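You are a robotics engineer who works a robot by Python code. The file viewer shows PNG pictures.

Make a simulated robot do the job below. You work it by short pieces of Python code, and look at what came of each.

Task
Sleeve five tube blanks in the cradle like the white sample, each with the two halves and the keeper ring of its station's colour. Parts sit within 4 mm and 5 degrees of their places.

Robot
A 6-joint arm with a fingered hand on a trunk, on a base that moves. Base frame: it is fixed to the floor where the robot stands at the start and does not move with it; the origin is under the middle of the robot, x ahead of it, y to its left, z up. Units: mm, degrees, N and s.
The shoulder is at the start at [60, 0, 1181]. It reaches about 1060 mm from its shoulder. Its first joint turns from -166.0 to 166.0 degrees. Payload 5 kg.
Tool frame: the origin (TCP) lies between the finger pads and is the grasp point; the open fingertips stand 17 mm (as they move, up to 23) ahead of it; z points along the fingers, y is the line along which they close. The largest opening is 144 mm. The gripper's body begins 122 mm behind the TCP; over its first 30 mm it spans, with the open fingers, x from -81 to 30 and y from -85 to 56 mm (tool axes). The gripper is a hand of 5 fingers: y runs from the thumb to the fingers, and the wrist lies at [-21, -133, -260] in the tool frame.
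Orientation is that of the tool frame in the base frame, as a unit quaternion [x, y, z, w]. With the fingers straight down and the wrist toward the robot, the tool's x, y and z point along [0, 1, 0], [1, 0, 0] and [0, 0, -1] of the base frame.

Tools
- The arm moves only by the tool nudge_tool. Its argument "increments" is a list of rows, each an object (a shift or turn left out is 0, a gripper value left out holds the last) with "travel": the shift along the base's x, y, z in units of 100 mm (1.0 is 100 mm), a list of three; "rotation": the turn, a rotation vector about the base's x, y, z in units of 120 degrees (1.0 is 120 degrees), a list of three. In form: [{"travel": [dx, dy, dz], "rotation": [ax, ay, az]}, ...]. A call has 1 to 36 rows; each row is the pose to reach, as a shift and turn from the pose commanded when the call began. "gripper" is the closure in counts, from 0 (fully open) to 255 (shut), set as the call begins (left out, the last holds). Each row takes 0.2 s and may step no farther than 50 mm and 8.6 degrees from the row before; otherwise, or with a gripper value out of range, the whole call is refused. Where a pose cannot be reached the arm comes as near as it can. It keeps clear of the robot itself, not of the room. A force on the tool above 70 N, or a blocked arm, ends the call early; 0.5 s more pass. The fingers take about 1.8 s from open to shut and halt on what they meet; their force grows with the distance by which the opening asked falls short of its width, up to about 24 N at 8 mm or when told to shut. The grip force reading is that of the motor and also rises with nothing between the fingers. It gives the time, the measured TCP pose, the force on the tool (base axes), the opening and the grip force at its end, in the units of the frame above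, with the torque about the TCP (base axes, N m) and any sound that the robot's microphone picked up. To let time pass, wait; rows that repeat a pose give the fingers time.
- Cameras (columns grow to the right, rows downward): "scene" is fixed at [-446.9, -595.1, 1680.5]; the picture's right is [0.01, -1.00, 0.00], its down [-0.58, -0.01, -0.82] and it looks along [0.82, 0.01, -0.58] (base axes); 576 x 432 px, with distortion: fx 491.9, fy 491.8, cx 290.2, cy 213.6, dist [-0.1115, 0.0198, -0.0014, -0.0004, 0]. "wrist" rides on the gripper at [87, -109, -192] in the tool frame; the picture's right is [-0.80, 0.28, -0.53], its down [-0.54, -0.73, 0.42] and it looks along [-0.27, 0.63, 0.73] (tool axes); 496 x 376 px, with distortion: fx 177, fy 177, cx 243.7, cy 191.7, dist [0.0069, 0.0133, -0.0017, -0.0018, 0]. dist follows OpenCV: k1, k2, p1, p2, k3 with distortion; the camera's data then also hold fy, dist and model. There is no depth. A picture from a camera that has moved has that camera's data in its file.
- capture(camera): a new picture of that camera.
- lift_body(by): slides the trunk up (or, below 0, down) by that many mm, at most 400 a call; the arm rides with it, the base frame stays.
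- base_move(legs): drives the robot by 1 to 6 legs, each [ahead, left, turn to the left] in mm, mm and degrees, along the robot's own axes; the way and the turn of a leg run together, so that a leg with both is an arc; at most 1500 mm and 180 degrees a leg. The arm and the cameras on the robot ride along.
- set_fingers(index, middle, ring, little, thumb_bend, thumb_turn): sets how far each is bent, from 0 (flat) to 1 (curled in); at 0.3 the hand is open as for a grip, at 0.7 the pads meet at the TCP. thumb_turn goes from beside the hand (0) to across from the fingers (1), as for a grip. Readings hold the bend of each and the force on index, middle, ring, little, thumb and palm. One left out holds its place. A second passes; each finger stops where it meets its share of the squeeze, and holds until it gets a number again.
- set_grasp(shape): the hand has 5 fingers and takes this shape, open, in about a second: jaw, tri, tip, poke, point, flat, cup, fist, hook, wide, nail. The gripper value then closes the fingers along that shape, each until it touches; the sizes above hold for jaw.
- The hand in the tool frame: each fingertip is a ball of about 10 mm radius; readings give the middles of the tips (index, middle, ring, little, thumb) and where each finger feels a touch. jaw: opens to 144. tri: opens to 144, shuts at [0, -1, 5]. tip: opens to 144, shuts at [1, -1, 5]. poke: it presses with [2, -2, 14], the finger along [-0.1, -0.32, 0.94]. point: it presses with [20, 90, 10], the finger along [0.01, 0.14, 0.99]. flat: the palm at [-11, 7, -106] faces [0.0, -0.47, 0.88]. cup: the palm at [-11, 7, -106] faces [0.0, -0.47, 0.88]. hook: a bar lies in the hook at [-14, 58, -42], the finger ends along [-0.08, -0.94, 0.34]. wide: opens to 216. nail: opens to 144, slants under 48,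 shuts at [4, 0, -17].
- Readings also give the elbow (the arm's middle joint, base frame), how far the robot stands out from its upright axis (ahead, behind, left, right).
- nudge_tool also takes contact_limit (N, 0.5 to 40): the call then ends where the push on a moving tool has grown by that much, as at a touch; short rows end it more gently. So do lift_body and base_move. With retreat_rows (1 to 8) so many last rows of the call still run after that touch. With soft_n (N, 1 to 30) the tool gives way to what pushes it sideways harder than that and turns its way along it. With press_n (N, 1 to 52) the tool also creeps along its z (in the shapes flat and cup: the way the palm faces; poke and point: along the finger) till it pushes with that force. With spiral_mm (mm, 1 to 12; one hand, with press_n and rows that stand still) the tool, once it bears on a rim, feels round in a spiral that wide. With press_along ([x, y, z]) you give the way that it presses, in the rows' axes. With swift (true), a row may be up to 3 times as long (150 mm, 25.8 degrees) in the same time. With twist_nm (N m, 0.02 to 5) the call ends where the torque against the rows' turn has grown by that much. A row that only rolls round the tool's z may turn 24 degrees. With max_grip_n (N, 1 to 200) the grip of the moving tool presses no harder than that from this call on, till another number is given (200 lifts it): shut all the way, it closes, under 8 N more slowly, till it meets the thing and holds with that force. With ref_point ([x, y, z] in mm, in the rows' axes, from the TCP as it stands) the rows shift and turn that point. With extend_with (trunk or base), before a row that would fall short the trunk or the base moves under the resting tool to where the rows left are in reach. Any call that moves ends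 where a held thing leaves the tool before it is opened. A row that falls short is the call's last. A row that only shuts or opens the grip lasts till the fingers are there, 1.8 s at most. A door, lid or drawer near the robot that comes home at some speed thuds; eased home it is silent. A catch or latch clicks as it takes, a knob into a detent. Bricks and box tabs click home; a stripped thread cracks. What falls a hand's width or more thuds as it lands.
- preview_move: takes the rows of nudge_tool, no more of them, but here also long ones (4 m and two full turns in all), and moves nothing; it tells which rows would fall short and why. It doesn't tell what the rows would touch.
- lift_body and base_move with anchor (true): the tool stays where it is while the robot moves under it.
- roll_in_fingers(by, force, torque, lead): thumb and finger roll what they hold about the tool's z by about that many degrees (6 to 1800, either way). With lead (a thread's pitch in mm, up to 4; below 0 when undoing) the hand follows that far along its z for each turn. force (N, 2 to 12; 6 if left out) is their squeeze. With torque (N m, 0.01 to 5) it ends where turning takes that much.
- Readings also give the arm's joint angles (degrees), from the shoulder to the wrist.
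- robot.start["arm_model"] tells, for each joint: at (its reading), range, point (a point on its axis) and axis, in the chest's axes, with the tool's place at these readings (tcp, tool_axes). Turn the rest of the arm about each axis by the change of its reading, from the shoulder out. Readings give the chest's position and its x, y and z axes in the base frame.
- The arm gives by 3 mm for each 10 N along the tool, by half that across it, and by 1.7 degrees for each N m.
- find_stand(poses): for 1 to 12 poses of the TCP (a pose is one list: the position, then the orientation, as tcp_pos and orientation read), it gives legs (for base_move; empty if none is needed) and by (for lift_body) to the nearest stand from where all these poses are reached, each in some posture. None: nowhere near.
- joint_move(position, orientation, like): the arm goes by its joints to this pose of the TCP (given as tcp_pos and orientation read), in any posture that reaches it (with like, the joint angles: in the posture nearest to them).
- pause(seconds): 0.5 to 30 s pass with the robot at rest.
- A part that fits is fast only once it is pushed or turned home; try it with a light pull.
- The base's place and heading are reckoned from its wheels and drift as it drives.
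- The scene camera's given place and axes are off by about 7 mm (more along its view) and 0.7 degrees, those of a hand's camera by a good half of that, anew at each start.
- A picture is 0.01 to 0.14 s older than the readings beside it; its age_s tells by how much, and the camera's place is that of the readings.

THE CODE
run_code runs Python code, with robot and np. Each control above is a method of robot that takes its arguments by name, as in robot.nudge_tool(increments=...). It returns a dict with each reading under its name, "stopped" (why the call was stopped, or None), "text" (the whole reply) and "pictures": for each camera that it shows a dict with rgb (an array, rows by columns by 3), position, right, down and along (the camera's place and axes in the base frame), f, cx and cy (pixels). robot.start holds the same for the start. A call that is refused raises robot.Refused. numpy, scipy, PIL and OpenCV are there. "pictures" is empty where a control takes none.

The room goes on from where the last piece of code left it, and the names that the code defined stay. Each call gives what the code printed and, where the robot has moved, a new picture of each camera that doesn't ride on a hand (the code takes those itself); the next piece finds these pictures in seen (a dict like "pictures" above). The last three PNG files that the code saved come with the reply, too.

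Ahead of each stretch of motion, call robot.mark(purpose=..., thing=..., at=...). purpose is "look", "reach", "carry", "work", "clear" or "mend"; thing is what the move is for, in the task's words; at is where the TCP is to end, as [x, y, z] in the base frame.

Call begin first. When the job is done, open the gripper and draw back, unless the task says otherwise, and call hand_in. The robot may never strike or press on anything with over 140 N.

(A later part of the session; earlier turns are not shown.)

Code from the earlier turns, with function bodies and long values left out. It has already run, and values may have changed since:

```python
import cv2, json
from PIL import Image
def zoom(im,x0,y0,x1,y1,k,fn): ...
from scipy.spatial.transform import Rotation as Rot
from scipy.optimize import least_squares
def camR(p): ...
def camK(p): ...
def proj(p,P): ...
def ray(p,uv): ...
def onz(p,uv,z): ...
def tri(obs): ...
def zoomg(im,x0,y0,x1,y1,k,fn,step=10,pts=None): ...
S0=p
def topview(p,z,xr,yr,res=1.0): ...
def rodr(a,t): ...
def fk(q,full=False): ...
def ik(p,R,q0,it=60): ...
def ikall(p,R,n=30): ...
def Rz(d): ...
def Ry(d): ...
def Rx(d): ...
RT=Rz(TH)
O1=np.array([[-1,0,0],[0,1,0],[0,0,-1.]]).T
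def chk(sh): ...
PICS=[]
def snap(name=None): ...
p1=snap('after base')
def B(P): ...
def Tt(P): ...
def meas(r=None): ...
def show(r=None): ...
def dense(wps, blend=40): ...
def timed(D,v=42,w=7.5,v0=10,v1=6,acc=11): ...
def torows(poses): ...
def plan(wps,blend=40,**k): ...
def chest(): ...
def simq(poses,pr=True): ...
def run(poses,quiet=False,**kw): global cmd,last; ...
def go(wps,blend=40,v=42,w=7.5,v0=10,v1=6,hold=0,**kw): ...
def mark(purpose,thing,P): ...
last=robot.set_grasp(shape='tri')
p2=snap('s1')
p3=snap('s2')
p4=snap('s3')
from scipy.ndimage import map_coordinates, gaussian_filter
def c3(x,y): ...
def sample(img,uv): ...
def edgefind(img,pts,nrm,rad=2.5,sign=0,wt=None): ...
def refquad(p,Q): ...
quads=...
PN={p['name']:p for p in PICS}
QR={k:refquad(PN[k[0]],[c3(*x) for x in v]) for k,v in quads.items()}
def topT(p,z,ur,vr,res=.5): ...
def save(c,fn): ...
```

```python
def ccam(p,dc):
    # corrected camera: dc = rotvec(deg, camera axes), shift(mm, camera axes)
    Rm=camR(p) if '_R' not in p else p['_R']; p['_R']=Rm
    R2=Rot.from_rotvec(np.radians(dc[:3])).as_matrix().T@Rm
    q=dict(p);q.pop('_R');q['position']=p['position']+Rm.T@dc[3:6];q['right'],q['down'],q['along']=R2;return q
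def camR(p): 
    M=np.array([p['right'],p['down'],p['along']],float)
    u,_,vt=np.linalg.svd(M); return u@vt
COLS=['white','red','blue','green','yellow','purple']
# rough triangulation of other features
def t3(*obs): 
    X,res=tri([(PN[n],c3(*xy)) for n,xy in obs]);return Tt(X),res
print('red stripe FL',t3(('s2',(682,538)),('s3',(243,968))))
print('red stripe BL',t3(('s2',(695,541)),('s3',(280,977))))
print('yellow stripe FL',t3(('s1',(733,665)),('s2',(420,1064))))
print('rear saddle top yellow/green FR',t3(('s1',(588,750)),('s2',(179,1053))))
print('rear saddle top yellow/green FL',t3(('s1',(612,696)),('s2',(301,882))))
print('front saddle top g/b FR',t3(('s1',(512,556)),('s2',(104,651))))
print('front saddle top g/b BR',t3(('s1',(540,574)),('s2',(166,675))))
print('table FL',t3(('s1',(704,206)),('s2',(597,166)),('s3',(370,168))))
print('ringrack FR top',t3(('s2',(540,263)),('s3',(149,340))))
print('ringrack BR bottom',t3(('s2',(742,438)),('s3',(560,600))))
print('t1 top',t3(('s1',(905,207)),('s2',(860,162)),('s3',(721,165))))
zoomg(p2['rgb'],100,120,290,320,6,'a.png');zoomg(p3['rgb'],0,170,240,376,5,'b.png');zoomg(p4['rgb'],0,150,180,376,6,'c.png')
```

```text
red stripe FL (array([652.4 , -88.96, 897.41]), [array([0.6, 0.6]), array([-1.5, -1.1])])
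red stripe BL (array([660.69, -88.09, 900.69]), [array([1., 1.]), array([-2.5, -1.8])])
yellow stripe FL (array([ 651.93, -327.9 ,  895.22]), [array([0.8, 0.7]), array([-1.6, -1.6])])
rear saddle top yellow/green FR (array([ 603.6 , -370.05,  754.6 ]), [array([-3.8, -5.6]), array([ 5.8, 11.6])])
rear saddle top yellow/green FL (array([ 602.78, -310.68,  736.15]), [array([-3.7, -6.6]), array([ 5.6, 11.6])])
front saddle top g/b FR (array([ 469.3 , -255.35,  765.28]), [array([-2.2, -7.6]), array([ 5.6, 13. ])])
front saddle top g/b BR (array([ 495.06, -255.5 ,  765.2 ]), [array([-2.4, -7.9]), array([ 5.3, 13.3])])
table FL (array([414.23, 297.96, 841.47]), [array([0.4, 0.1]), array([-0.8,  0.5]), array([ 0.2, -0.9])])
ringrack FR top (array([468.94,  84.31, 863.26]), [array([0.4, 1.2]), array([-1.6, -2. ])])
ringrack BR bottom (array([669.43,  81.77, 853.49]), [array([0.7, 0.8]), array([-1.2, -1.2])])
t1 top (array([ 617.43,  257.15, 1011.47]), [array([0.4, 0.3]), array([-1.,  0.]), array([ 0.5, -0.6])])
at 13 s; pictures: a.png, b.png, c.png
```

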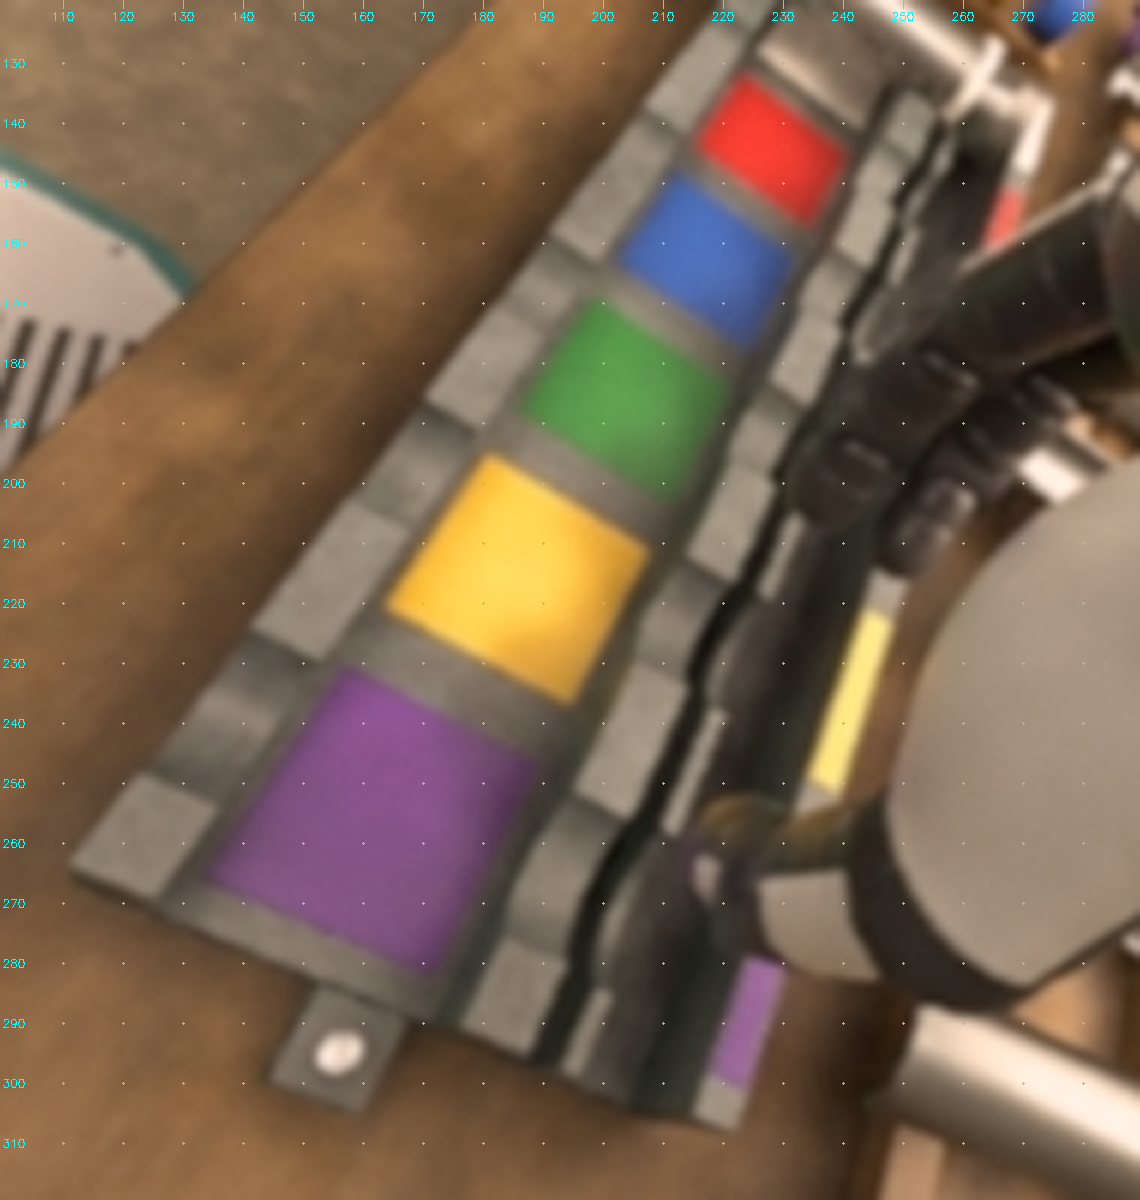

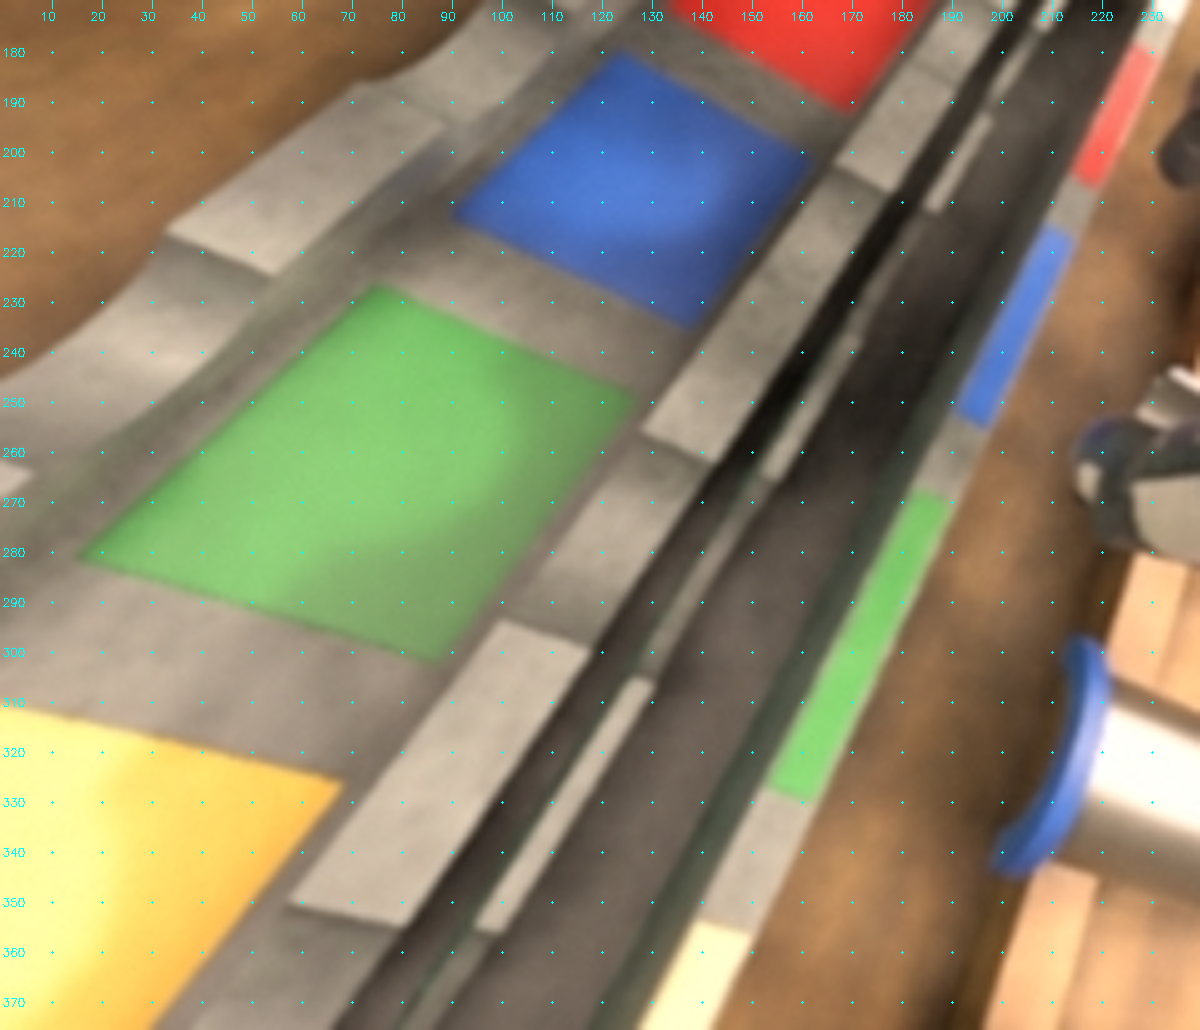

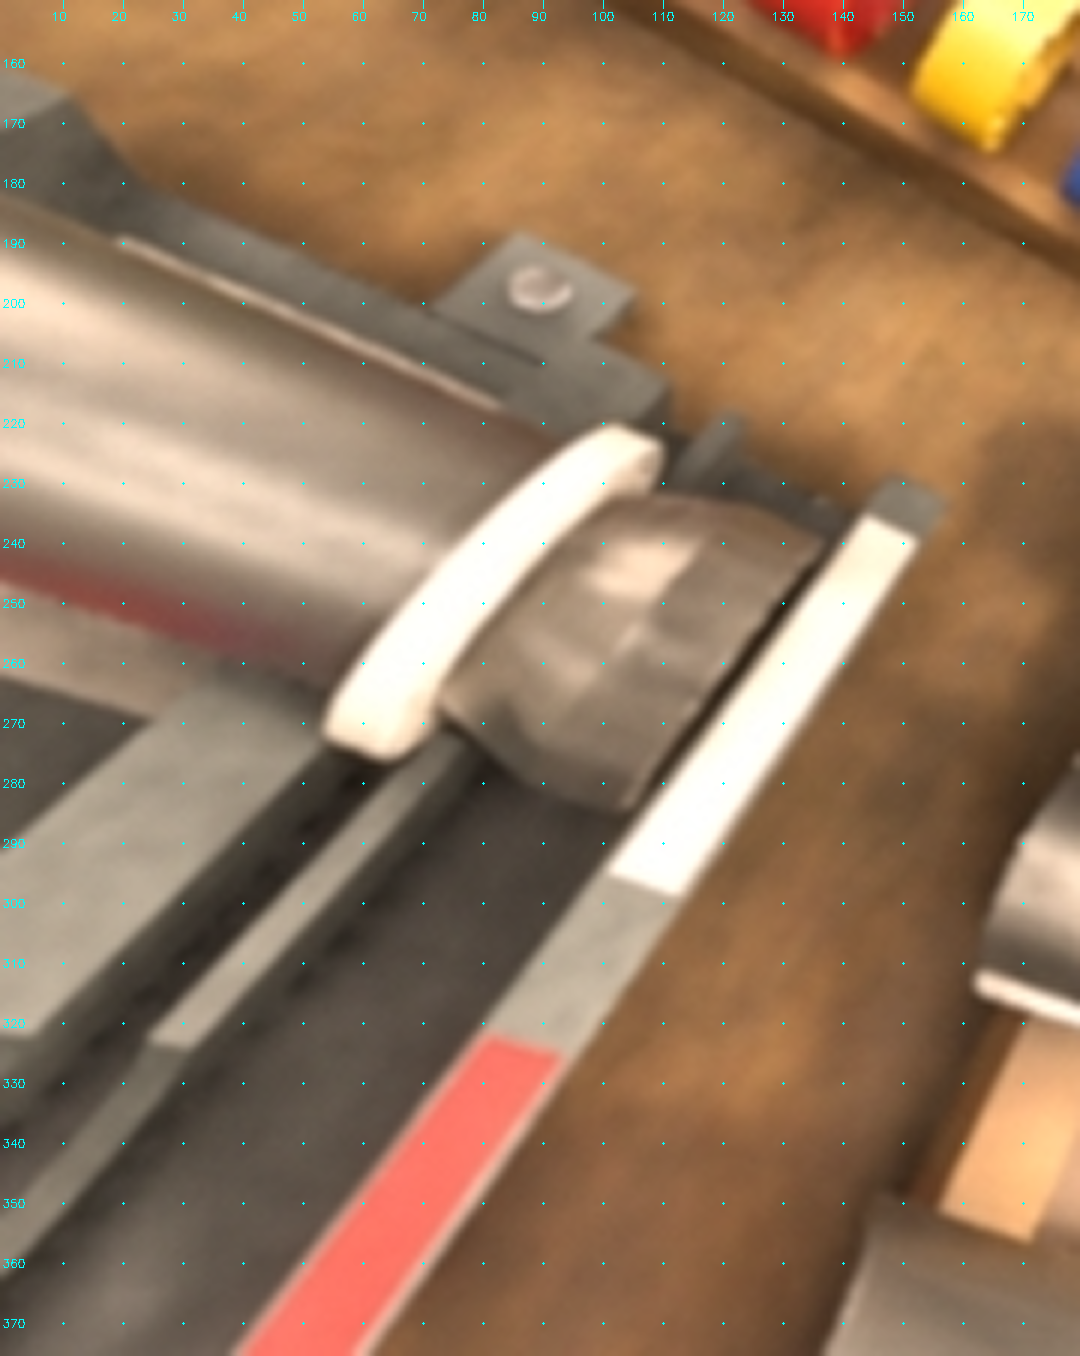

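```python
def z6a(X,Y): return (100+X/6-.42,120+Y/6-.42)
def z5b(X,Y): return (X/5-.4,170+Y/5-.4)
def z6c(X,Y): return (X/6-.42,150+Y/6-.42)
CP=dict(v0=-32.,yaw=.8,pitch=82.,pa0=518.,pa1=581.,pw=31.,zp=851.,wa0=650.,wa1=661.,sw=31.,zw=897.,fa0=492.,fa1=512.,ra0=587.,ra1=606.,ba0=615.,ba1=619.,zs=870.,zb=870.,nw=21.,nb=21.)
def cW(c,P):   # cradle coords (a,b,z) -> base ; rotation about (a=550,b=0)
    P=np.atleast_2d(np.array(P,float))
    return ((P-[550,0,0])@Rz(c['yaw']).T+[550,c['v0'],0])@RT.T
def corner(c,kind,k,w):
    p=c['pitch']
    a={'P':('pa0','pa1'),'S':('wa0','wa1'),'F':('fa0','fa1'),'R':('ra0','ra1'),'B':('ba0','ba1')}[kind][0 if w[0]=='F' else 1]
    z=c[{'P':'zp','S':'zw','F':'zs','R':'zs','B':'zb'}[kind]]
    if kind in 'PS':
        h=c['pw' if kind=='P' else 'sw'];b=-k*p+(h if w[1]=='L' else -h)
    else:
        h=c['nb' if kind=='B' else 'nw'];b=-k*p-h if w[1]=='L' else -(k+1)*p+h
    return [c[a],b,z]
OB=[]
def add(n,f,kind,k,**cs):
    for w,xy in cs.items(): OB.append((n,kind,k,w,np.array(f(*xy))))
add('s1',z6a,'F',4,FL=(357,503),BL=(410,527),BR=(319,660),FR=(252,628));add('s1',z6a,'F',3,FR=(428,398),BR=(476,425));add('s1',z6a,'F',5,FL=(147,775),BL=(218,805))
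add('s1',z6a,'R',4,FL=(640,668),BL=(690,687),BR=(642,818),FR=(575,792));add('s1',z6a,'R',3,FL=(733,463),BL=(775,485),BR=(733,587),FR=(688,563));add('s1',z6a,'R',5,FL=(508,938),BL=(566,960))
add('s1',z6a,'B',4,BL=(725,712),FR=(665,828),BR=(680,834));add('s1',z6a,'S',4,FL=(868,608),BL=(893,617),BR=(838,793),FR=(808,783));add('s1',z6a,'S',5,BR=(745,1090),FR=(708,1080))
add('s2',z5b,'F',2,FR=(165,232),BR=(275,275),BL=(448,125),FL=(358,85));add('s2',z5b,'F',3,BL=(35,470));add('s2',z5b,'R',2,FR=(641,431),BR=(712,462));add('s2',z5b,'R',1,FR=(836,162),BR=(893,192))
add('s2',z5b,'R',3,FL=(500,619),BL=(590,650),BR=(408,926),FR=(287,903));add('s2',z5b,'B',3,FL=(630,677),BL=(654,685),BR=(502,934),FR=(475,928));add('s2',z5b,'B',2,BR=(780,481),FR=(762,474));add('s2',z5b,'B',1,FR=(926,207),BR=(940,213))
add('s2',z5b,'S',2,FL=(1048,225),BL=(1074,236),BR=(988,428),FR=(956,417));add('s2',z5b,'S',3,FL=(918,488),BL=(949,498),BR=(810,802),FR=(768,789));add('s2',z5b,'S',1,FL=(1135,45),BL=(1155,55),BR=(1097,187),FR=(1072,177));add('s2',z5b,'S',4,FL=(699,920),BL=(750,932))
add('s3',z6c,'S',0,FL=(866,512),BL=(918,540),BR=(679,895),FR=(607,872));add('s3',z6c,'S',1,FL=(484,1033),BL=(562,1053));add('s3',z6c,'B',0,FR=(148,1040),BR=(188,1050));add('s3',z6c,'R',0,BR=(35,1037))
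for (n,col),Q in quads.items():
    for w,xy in zip(('FL','BL','BR','FR'),Q): OB.append((n,'P',COLS.index(col),w,c3(*xy)))
keys=list(CP)
def resid(x):
    c=dict(zip(keys,x));dc=x[len(keys):];cams={n:ccam(PN[n],dc) for n in('s1','s2','s3')}
    r=[(proj(cams[n],cW(c,corner(c,kind,k,w)))[0]-uv)/.4 for n,kind,k,w,uv in OB]
    return np.r_[np.ravel(r),dc[:3]/.4,dc[3:]/2.5]
sol=least_squares(resid,np.r_[[CP[k] for k in keys],np.zeros(6)],loss='soft_l1')
CP=dict(zip(keys,sol.x));DC=sol.x[len(keys):]
sd=np.sqrt(np.diag(np.linalg.inv(sol.jac.T@sol.jac)))
print({k:round(v,2) for k,v in CP.items()},DC,sd[-6:],np.sqrt(np.mean(sol.fun[:-6]**2))*.4)
def circ(C,n,r,N=40,t0=0,t1=360,e1=None):
    n=np.array(n,float);n/=np.linalg.norm(n)
    if e1 is None: e1=np.cross(n,[0,0,1.]) if abs(n[2])<.9 else np.cross(n,[1.,0,0])
    e1=e1/np.linalg.norm(e1);e2=np.cross(n,e1);t=np.radians(np.linspace(t0,t1,N))[:,None]
    return np.array(C)+r*(np.cos(t)*e1+np.sin(t)*e2)
def overlay(p,curves,box,k,fn,col=(0,255,0),gain=1.0):
    x0,y0,x1,y1=box
    c=cv2.resize(np.ascontiguousarray(p['rgb'][y0:y1,x0:x1]),None,fx=k,fy=k,interpolation=cv2.INTER_CUBIC)
    if gain!=1: c=(255*(c/255.)**(1/gain)).astype(np.uint8)
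    for cu in curves:
        cu=np.atleast_2d(cu)
        if ((cu-p['position'])@p['along']).min()<20: continue
        uv=((proj(p,cu)-[x0,y0]+.5)*k-.5)
        if np.abs(uv).max()>2e4: continue
        cv2.polylines(c,[(uv*16).astype(np.int32)],False,col,1,cv2.LINE_AA,4)
    if fn: save(c,fn)
    return c
def tipcurves(p):
    R=Rot.from_quat(p['quat']).as_matrix();out=[]
    for t in p['tips']:
        C=p['tcp']+R@np.array(t);out.append(circ(C,C-p['position'],10))
    return out
q=ccam(p4,DC);overlay(q,tipcurves(q),(200,160,290,290),9,'a.png',gain=1.5)
q=ccam(p1,DC);overlay(q,tipcurves(q),(190,140,310,330),6,'b.png',gain=1.5)
```

```text
{'v0': np.float64(-37.61), 'yaw': np.float64(-0.15), 'pitch': np.float64(80.03), 'pa0': np.float64(528.99), 'pa1': np.float64(589.36), 'pw': np.float64(29.59), 'zp': np.float64(857.65), 'wa0': np.float64(656.37), 'wa1': np.float64(666.05), 'sw': np.float64(30.34), 'zw': np.float64(898.93), 'fa0': np.float64(504.0), 'fa1': np.float64(521.57), 'ra0': np.float64(596.05), 'ra1': np.float64(613.92), 'ba0': np.float64(623.74), 'ba1': np.float64(628.09), 'zs': np.float64(885.12), 'zb': np.float64(886.95), 'nw': np.float64(19.47), 'nb': np.float64(21.22)} [-0.47  1.07  0.11 -0.32 -0.22 -0.25] [0.13 0.12 0.16 2.53 2.51 2.52] 0.48940716730477746
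at 13 s; pictures: a.png, b.png
```

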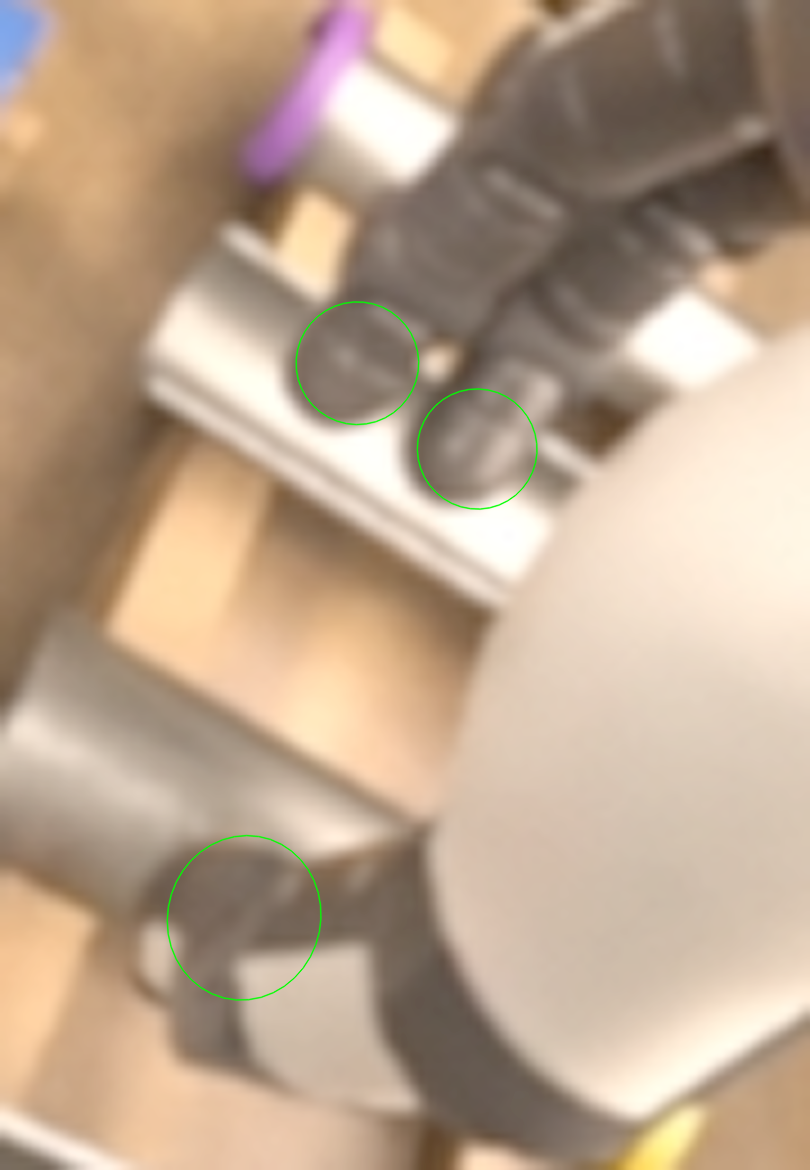

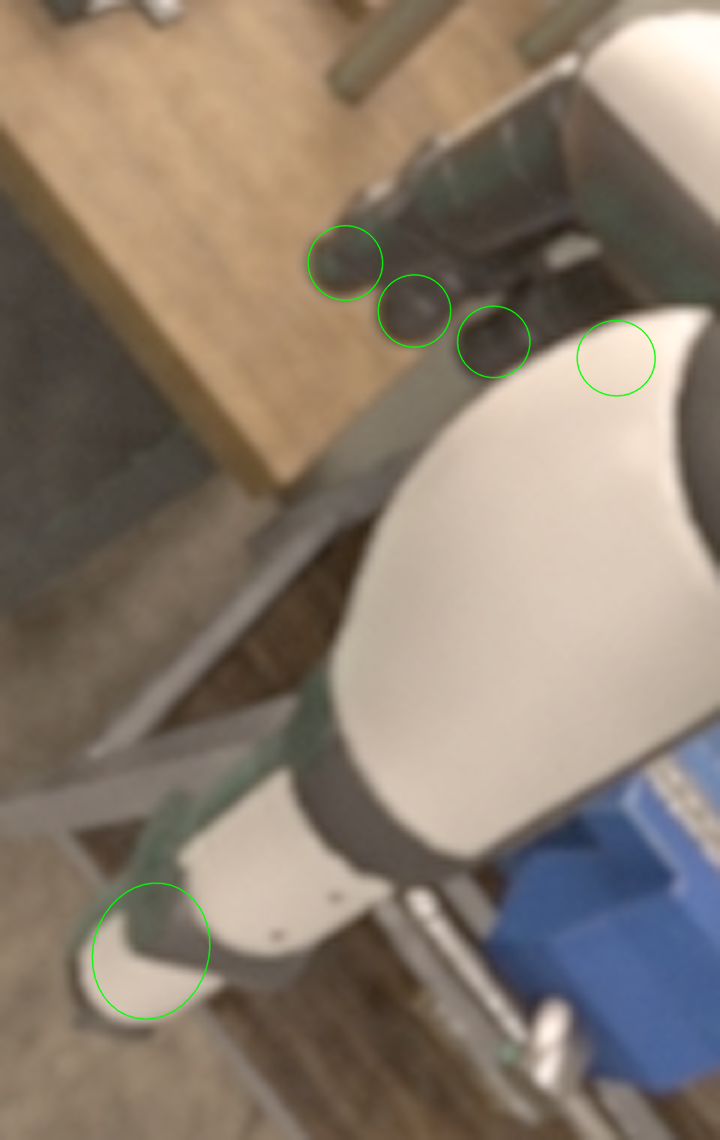

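```python
HAND=np.array([(226,200),(240,178),(256,158),(284,140),(308,138),(496,225),(496,376),(440,376),(330,262),(268,292),(240,288),(212,278),(210,250),(246,246),(246,220),(228,210)],np.float32)
def inhand(uv): return np.array([cv2.pointPolygonTest(HAND,(float(u),float(v)),True)>-2 for u,v in uv])
def cradle_edges(c):
    E=[]
    for kind,ks in(('P',range(1,6)),('S',range(0,6)),('F',range(1,5)),('R',range(1,5)),('B',range(0,5))):
        for k in ks:
            for w0,w1 in(('FL','BL'),('BL','BR'),('BR','FR'),('FR','FL')):
                if kind=='B' and w0[0]!=w1[0]: n=1
                elif kind=='S' and w0[0]!=w1[0]: n=2
                elif kind=='P': n=6
                else: n=4
                a,b=np.array(corner(c,kind,k,w0)),np.array(corner(c,kind,k,w1))
                for t in (np.arange(n)+1)/(n+1): E.append((a+(b-a)*t,(b-a)/np.linalg.norm(b-a),kind))
    return np.array([e[0] for e in E]),np.array([e[1] for e in E]),np.array([e[2] for e in E])
def measure_edges(q,P,D,rad=1.5,hand=True,thr=6):
    uv=proj(q,P);d=proj(q,P+D)-uv;d/=np.linalg.norm(d,axis=1)[:,None];n=np.c_[-d[:,1],d[:,0]]
    H,W=q['rgb'].shape[:2]
    ok=(uv[:,0]>4)&(uv[:,0]<W-5)&(uv[:,1]>4)&(uv[:,1]<H-5)&(((P-q['position'])@q['along'])>30)
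    uv[~ok]=10
    if hand: ok&=~inhand(uv)
    e,g=edgefind(q['rgb'],uv,n,rad);ok&=g>thr
    return e,n,ok,g
# scene camera initial alignment from patch corners
def zb6(X,Y): return (30+X/6-.42,130+Y/6-.42)
def zc5(X,Y): return (240+X/5-.4,140+Y/5-.4)
SO=[('P',1,'BL',zb6(955,772)),('P',1,'BR',zb6(1068,801)),('P',2,'BL',zb6(1112,822)),('P',2,'BR',zb6(1236,856)),('P',4,'BL',zc5(160,722)),('P',4,'BR',zc5(274,759)),('P',5,'BL',zc5(316,771)),('P',5,'BR',zc5(432,806)),
('S',1,'FL',zb6(1026,608)),('S',5,'FR',zc5(486,654)),('S',5,'FL',zc5(367,619)),('F',4,'FR',zc5(262,857)),('F',5,'FL',zc5(340,882))]
f=lambda d:np.r_[np.ravel([(proj(ccam(S0,d),cW(CP,corner(CP,a,k,w)))[0]-uv)/.5 for a,k,w,uv in SO]),d[:3]/.5,d[3:]/6]
so=least_squares(f,np.zeros(6));DS=so.x;print('scene',DS,so.fun[:-6].round(1))
f1=lambda n,d:(proj(ccam(PN[n],d),cW(CP,[[559,-80*k,CP['zp']] for k in range(1,6)])))
print(f1('after base',DC)*2+.5)
TIPOBS=[(p4,0,(200+347/9-.44,160+365/9-.44)),(p4,1,(200+467/9-.44,160+445/9-.44)),(p1,0,(190+343/6-.42,140+261/6-.42)),(p1,4,(190+136/6-.42,140+962/6-.42))]
def tipw(p,i): return p['tcp']+Rot.from_quat(p['quat']).as_matrix()@np.array(p['tips'][i])
def cradle_lines(c):
    L=[]
    for kind,ks in(('P',range(0,6)),('S',range(0,6)),('F',range(0,5)),('R',range(0,5)),('B',range(0,5))):
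        for k in ks: L.append(cW(c,[corner(c,kind,k,w) for w in('FL','BL','BR','FR','FL')]))
    return L
def fitall(names,it=3):
    global CP,DC,DS,PE
    PE={n:np.zeros(6) for n in names}
    for _ in range(it):
        P,D,kinds=cradle_edges(CP);Pw=cW(CP,P);Dw=cW(CP,P+D)-Pw
        Ms={}
        for n in names:
            e,nn,ok,g=measure_edges(ccam(ccam(PN[n],DC),PE[n]),Pw,Dw)
            if n=='after base': ok&=np.isin(kinds,['P','S'])
            Ms[n]=(e,nn,ok,g)
        def rs(x):
            c=dict(zip(keys,x));K=len(keys);dc=x[K:K+6];pe=x[K+6:].reshape(-1,6);Pw=cW(c,cradle_edges(c)[0]);r=[]
            for i,n in enumerate(names):
                e,nn,ok,g=Ms[n];r.append((((proj(ccam(ccam(PN[n],dc),pe[i]),Pw[ok])-e[ok])*nn[ok]).sum(1))/.35)
            for p,i,uv in TIPOBS: r.append((proj(ccam(p,dc),tipw(p,i))[0]-uv)/.7)
            r+=[dc[:3]/.5,dc[3:]/2.5,(pe[:,:3]/.05).ravel(),(pe[:,3:]/.3).ravel()]
            return np.concatenate(r)
        so=least_squares(rs,np.r_[[CP[k] for k in keys],DC,np.ravel([PE[n] for n in names])],loss='soft_l1')
        K=len(keys);CP={k:float(v) for k,v in zip(keys,so.x)};DC=so.x[K:K+6];PE=dict(zip(names,so.x[K+6:].reshape(-1,6)))
    sd=np.sqrt(np.diag(np.linalg.inv(so.jac.T@so.jac)))
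    print({k:round(v,2) for k,v in CP.items()});print('DC',DC,sd[K:K+6],'med',np.median(np.abs(so.fun))*.35,[(n,Ms[n][2].sum()) for n in names]);print(PE)
fitall(['s1','s2','s3'])
overlay(ccam(p1,DC),cradle_lines(CP),(100,0,260,160),7,'a.png')
overlay(ccam(p3,DC),cradle_lines(CP),(0,100,260,376),4,'b.png')
overlay(ccam(p2,DC),cradle_lines(CP),(100,120,290,320),6,'c.png');
```

```text
scene [-0.12 -0.1   0.29 -0.93  4.36 -7.41] [-0.5 -1.1  0.7  1.7  0.1 -0.8 -0.3  0.8  0.7  0.3 -0.1 -0.5 -0.7 -0.3 -0.2  0.2 -0.3 -0.6  0.3 -0.7  0.5 -0.3 -0.9  0.3  0.7  0.9]
[[297.85 123.66]
 [326.18 159.62]
 [353.89 194.78]
 [381.17 229.36]
 [408.13 263.54]]
{'v0': -35.01, 'yaw': -0.19, 'pitch': 80.27, 'pa0': 529.88, 'pa1': 592.22, 'pw': 30.29, 'zp': 854.84, 'wa0': 657.32, 'wa1': 669.78, 'sw': 30.31, 'zw': 897.08, 'fa0': 505.37, 'fa1': 523.89, 'ra0': 597.65, 'ra1': 615.99, 'ba0': 624.91, 'ba1': 630.31, 'zs': 884.31, 'zb': 884.54, 'nw': 19.55, 'nb': 21.2}
DC [-0.75  0.87  0.17  2.2  -1.29  3.32] [0.09 0.11 0.12 0.74 0.78 1.55] med 0.1165312148214661 [('s1', np.int64(262)), ('s2', np.int64(244)), ('s3', np.int64(28))]
{'s1': array([ 0.  ,  0.  ,  0.01,  0.09, -0.08,  0.14]), 's2': array([-0.04, -0.  , -0.01, -0.15,  0.41, -0.27]), 's3': array([ 0.02,  0.  ,  0.  ,  0.05, -0.19,  0.08])}
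at 13 s; pictures: a.png, b.png, c.png
```

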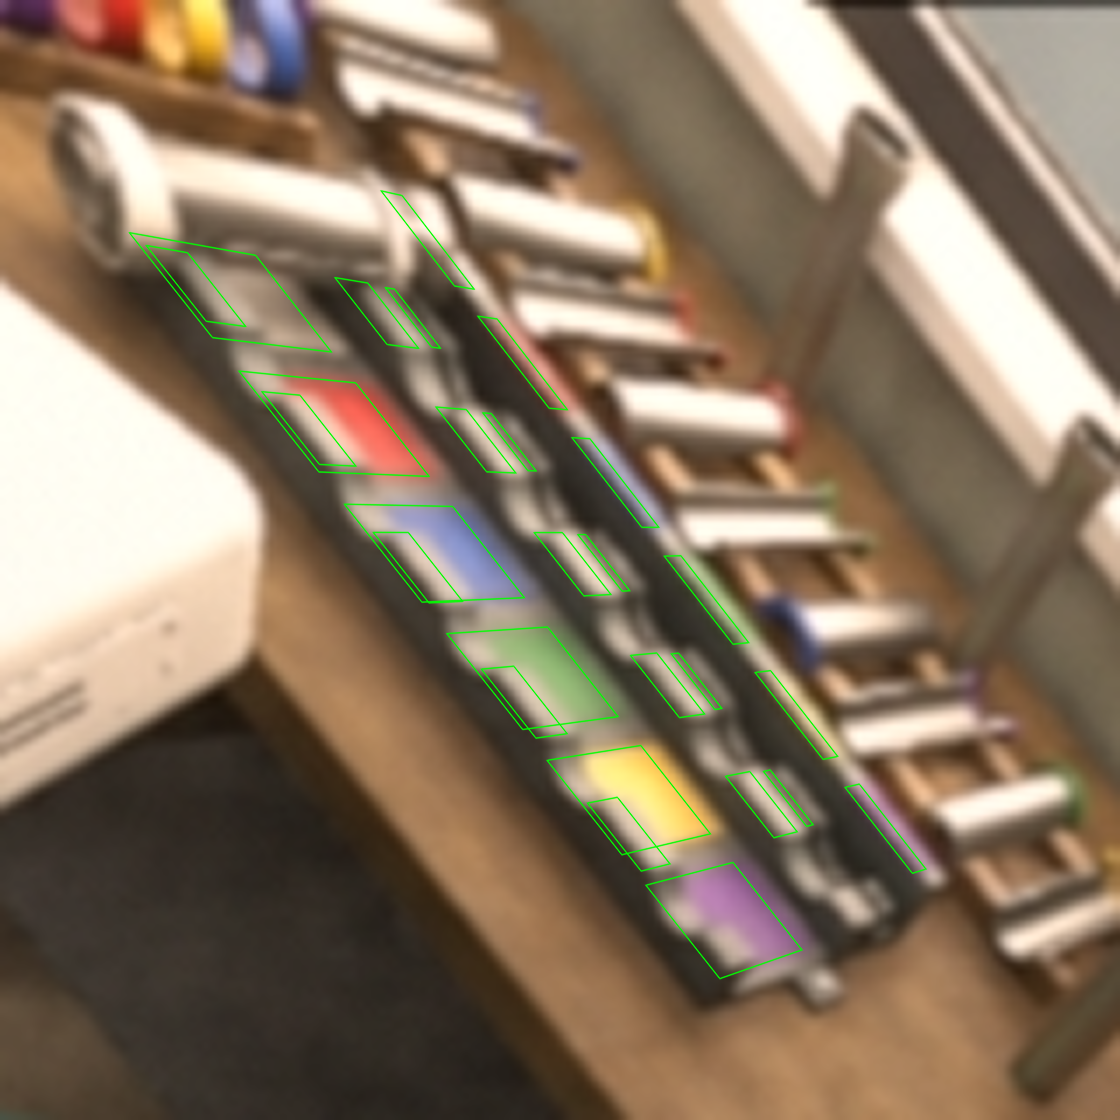

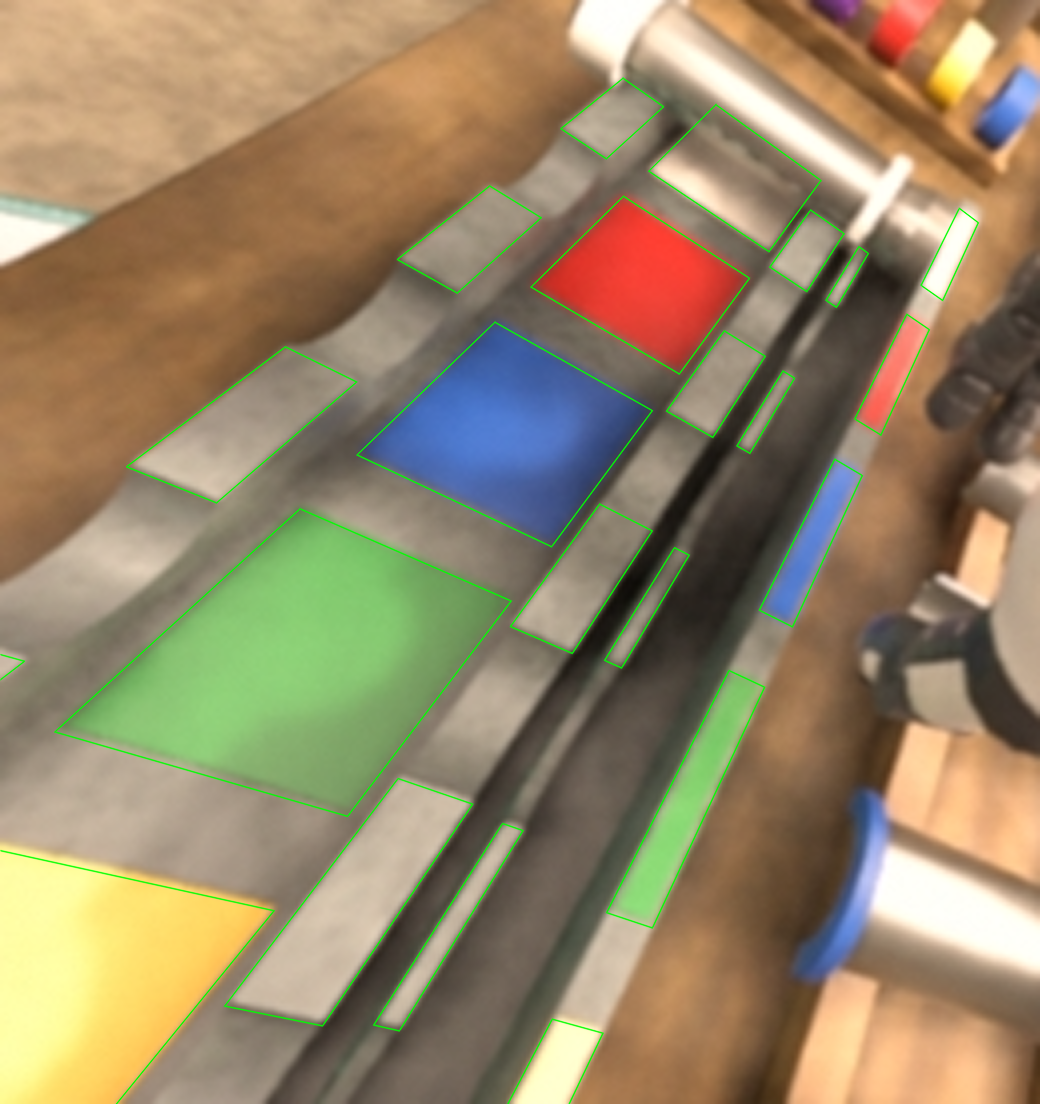

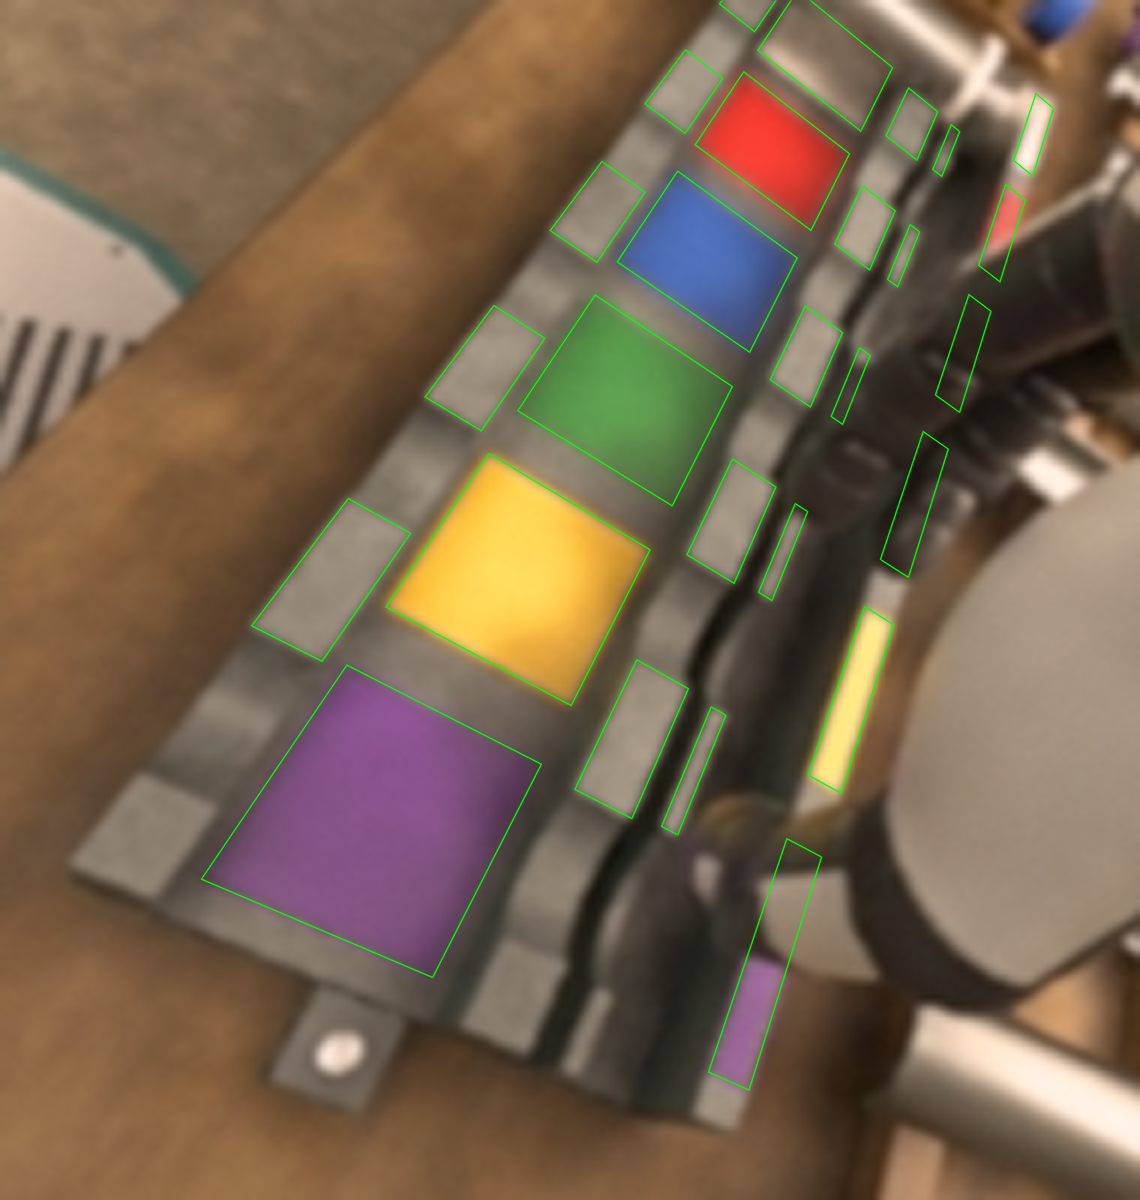

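```python
_me=measure_edges
def measure_edges(q,P,D,rad=2.2,hand=True,thr=5): return _me(q,P,D,rad,hand,thr)
fitall(['s1','s2','s3','after base'],it=4)
overlay(ccam(p1,DC),cradle_lines(CP),(100,0,260,160),7,'a.png')
overlay(ccam(p3,DC),cradle_lines(CP),(0,100,260,376),4,'b.png')
q=ccam(p4,DC);overlay(q,tipcurves(q)+cradle_lines(CP),(0,140,290,376),4,'c.png');
```

```text
{'v0': -37.44, 'yaw': -0.07, 'pitch': 80.16, 'pa0': 529.16, 'pa1': 591.45, 'pw': 30.26, 'zp': 857.91, 'wa0': 656.53, 'wa1': 669.09, 'sw': 30.27, 'zw': 898.97, 'fa0': 504.68, 'fa1': 523.15, 'ra0': 596.83, 'ra1': 615.14, 'ba0': 624.13, 'ba1': 629.48, 'zs': 887.23, 'zb': 887.19, 'nw': 19.52, 'nb': 21.2}
DC [-0.69  0.67  0.11  3.08 -0.93  0.55] [0.08 0.13 0.12 0.79 0.73 1.9 ] med 0.14777331729280826 [('s1', np.int64(248)), ('s2', np.int64(232)), ('s3', np.int64(27)), ('after base', np.int64(147))]
{'s1': array([0.01, 0.11, 0.01, 0.52, 0.02, 0.13]), 's2': array([-0.03,  0.02,  0.03,  0.03,  0.44, -0.29]), 's3': array([ 0.02, -0.02,  0.02, -0.15, -0.32,  0.01]), 'after base': array([-0.03, -0.28, -0.2 , -0.19,  0.08,  0.  ])}
at 13 s; pictures: a.png, b.png, c.png
```

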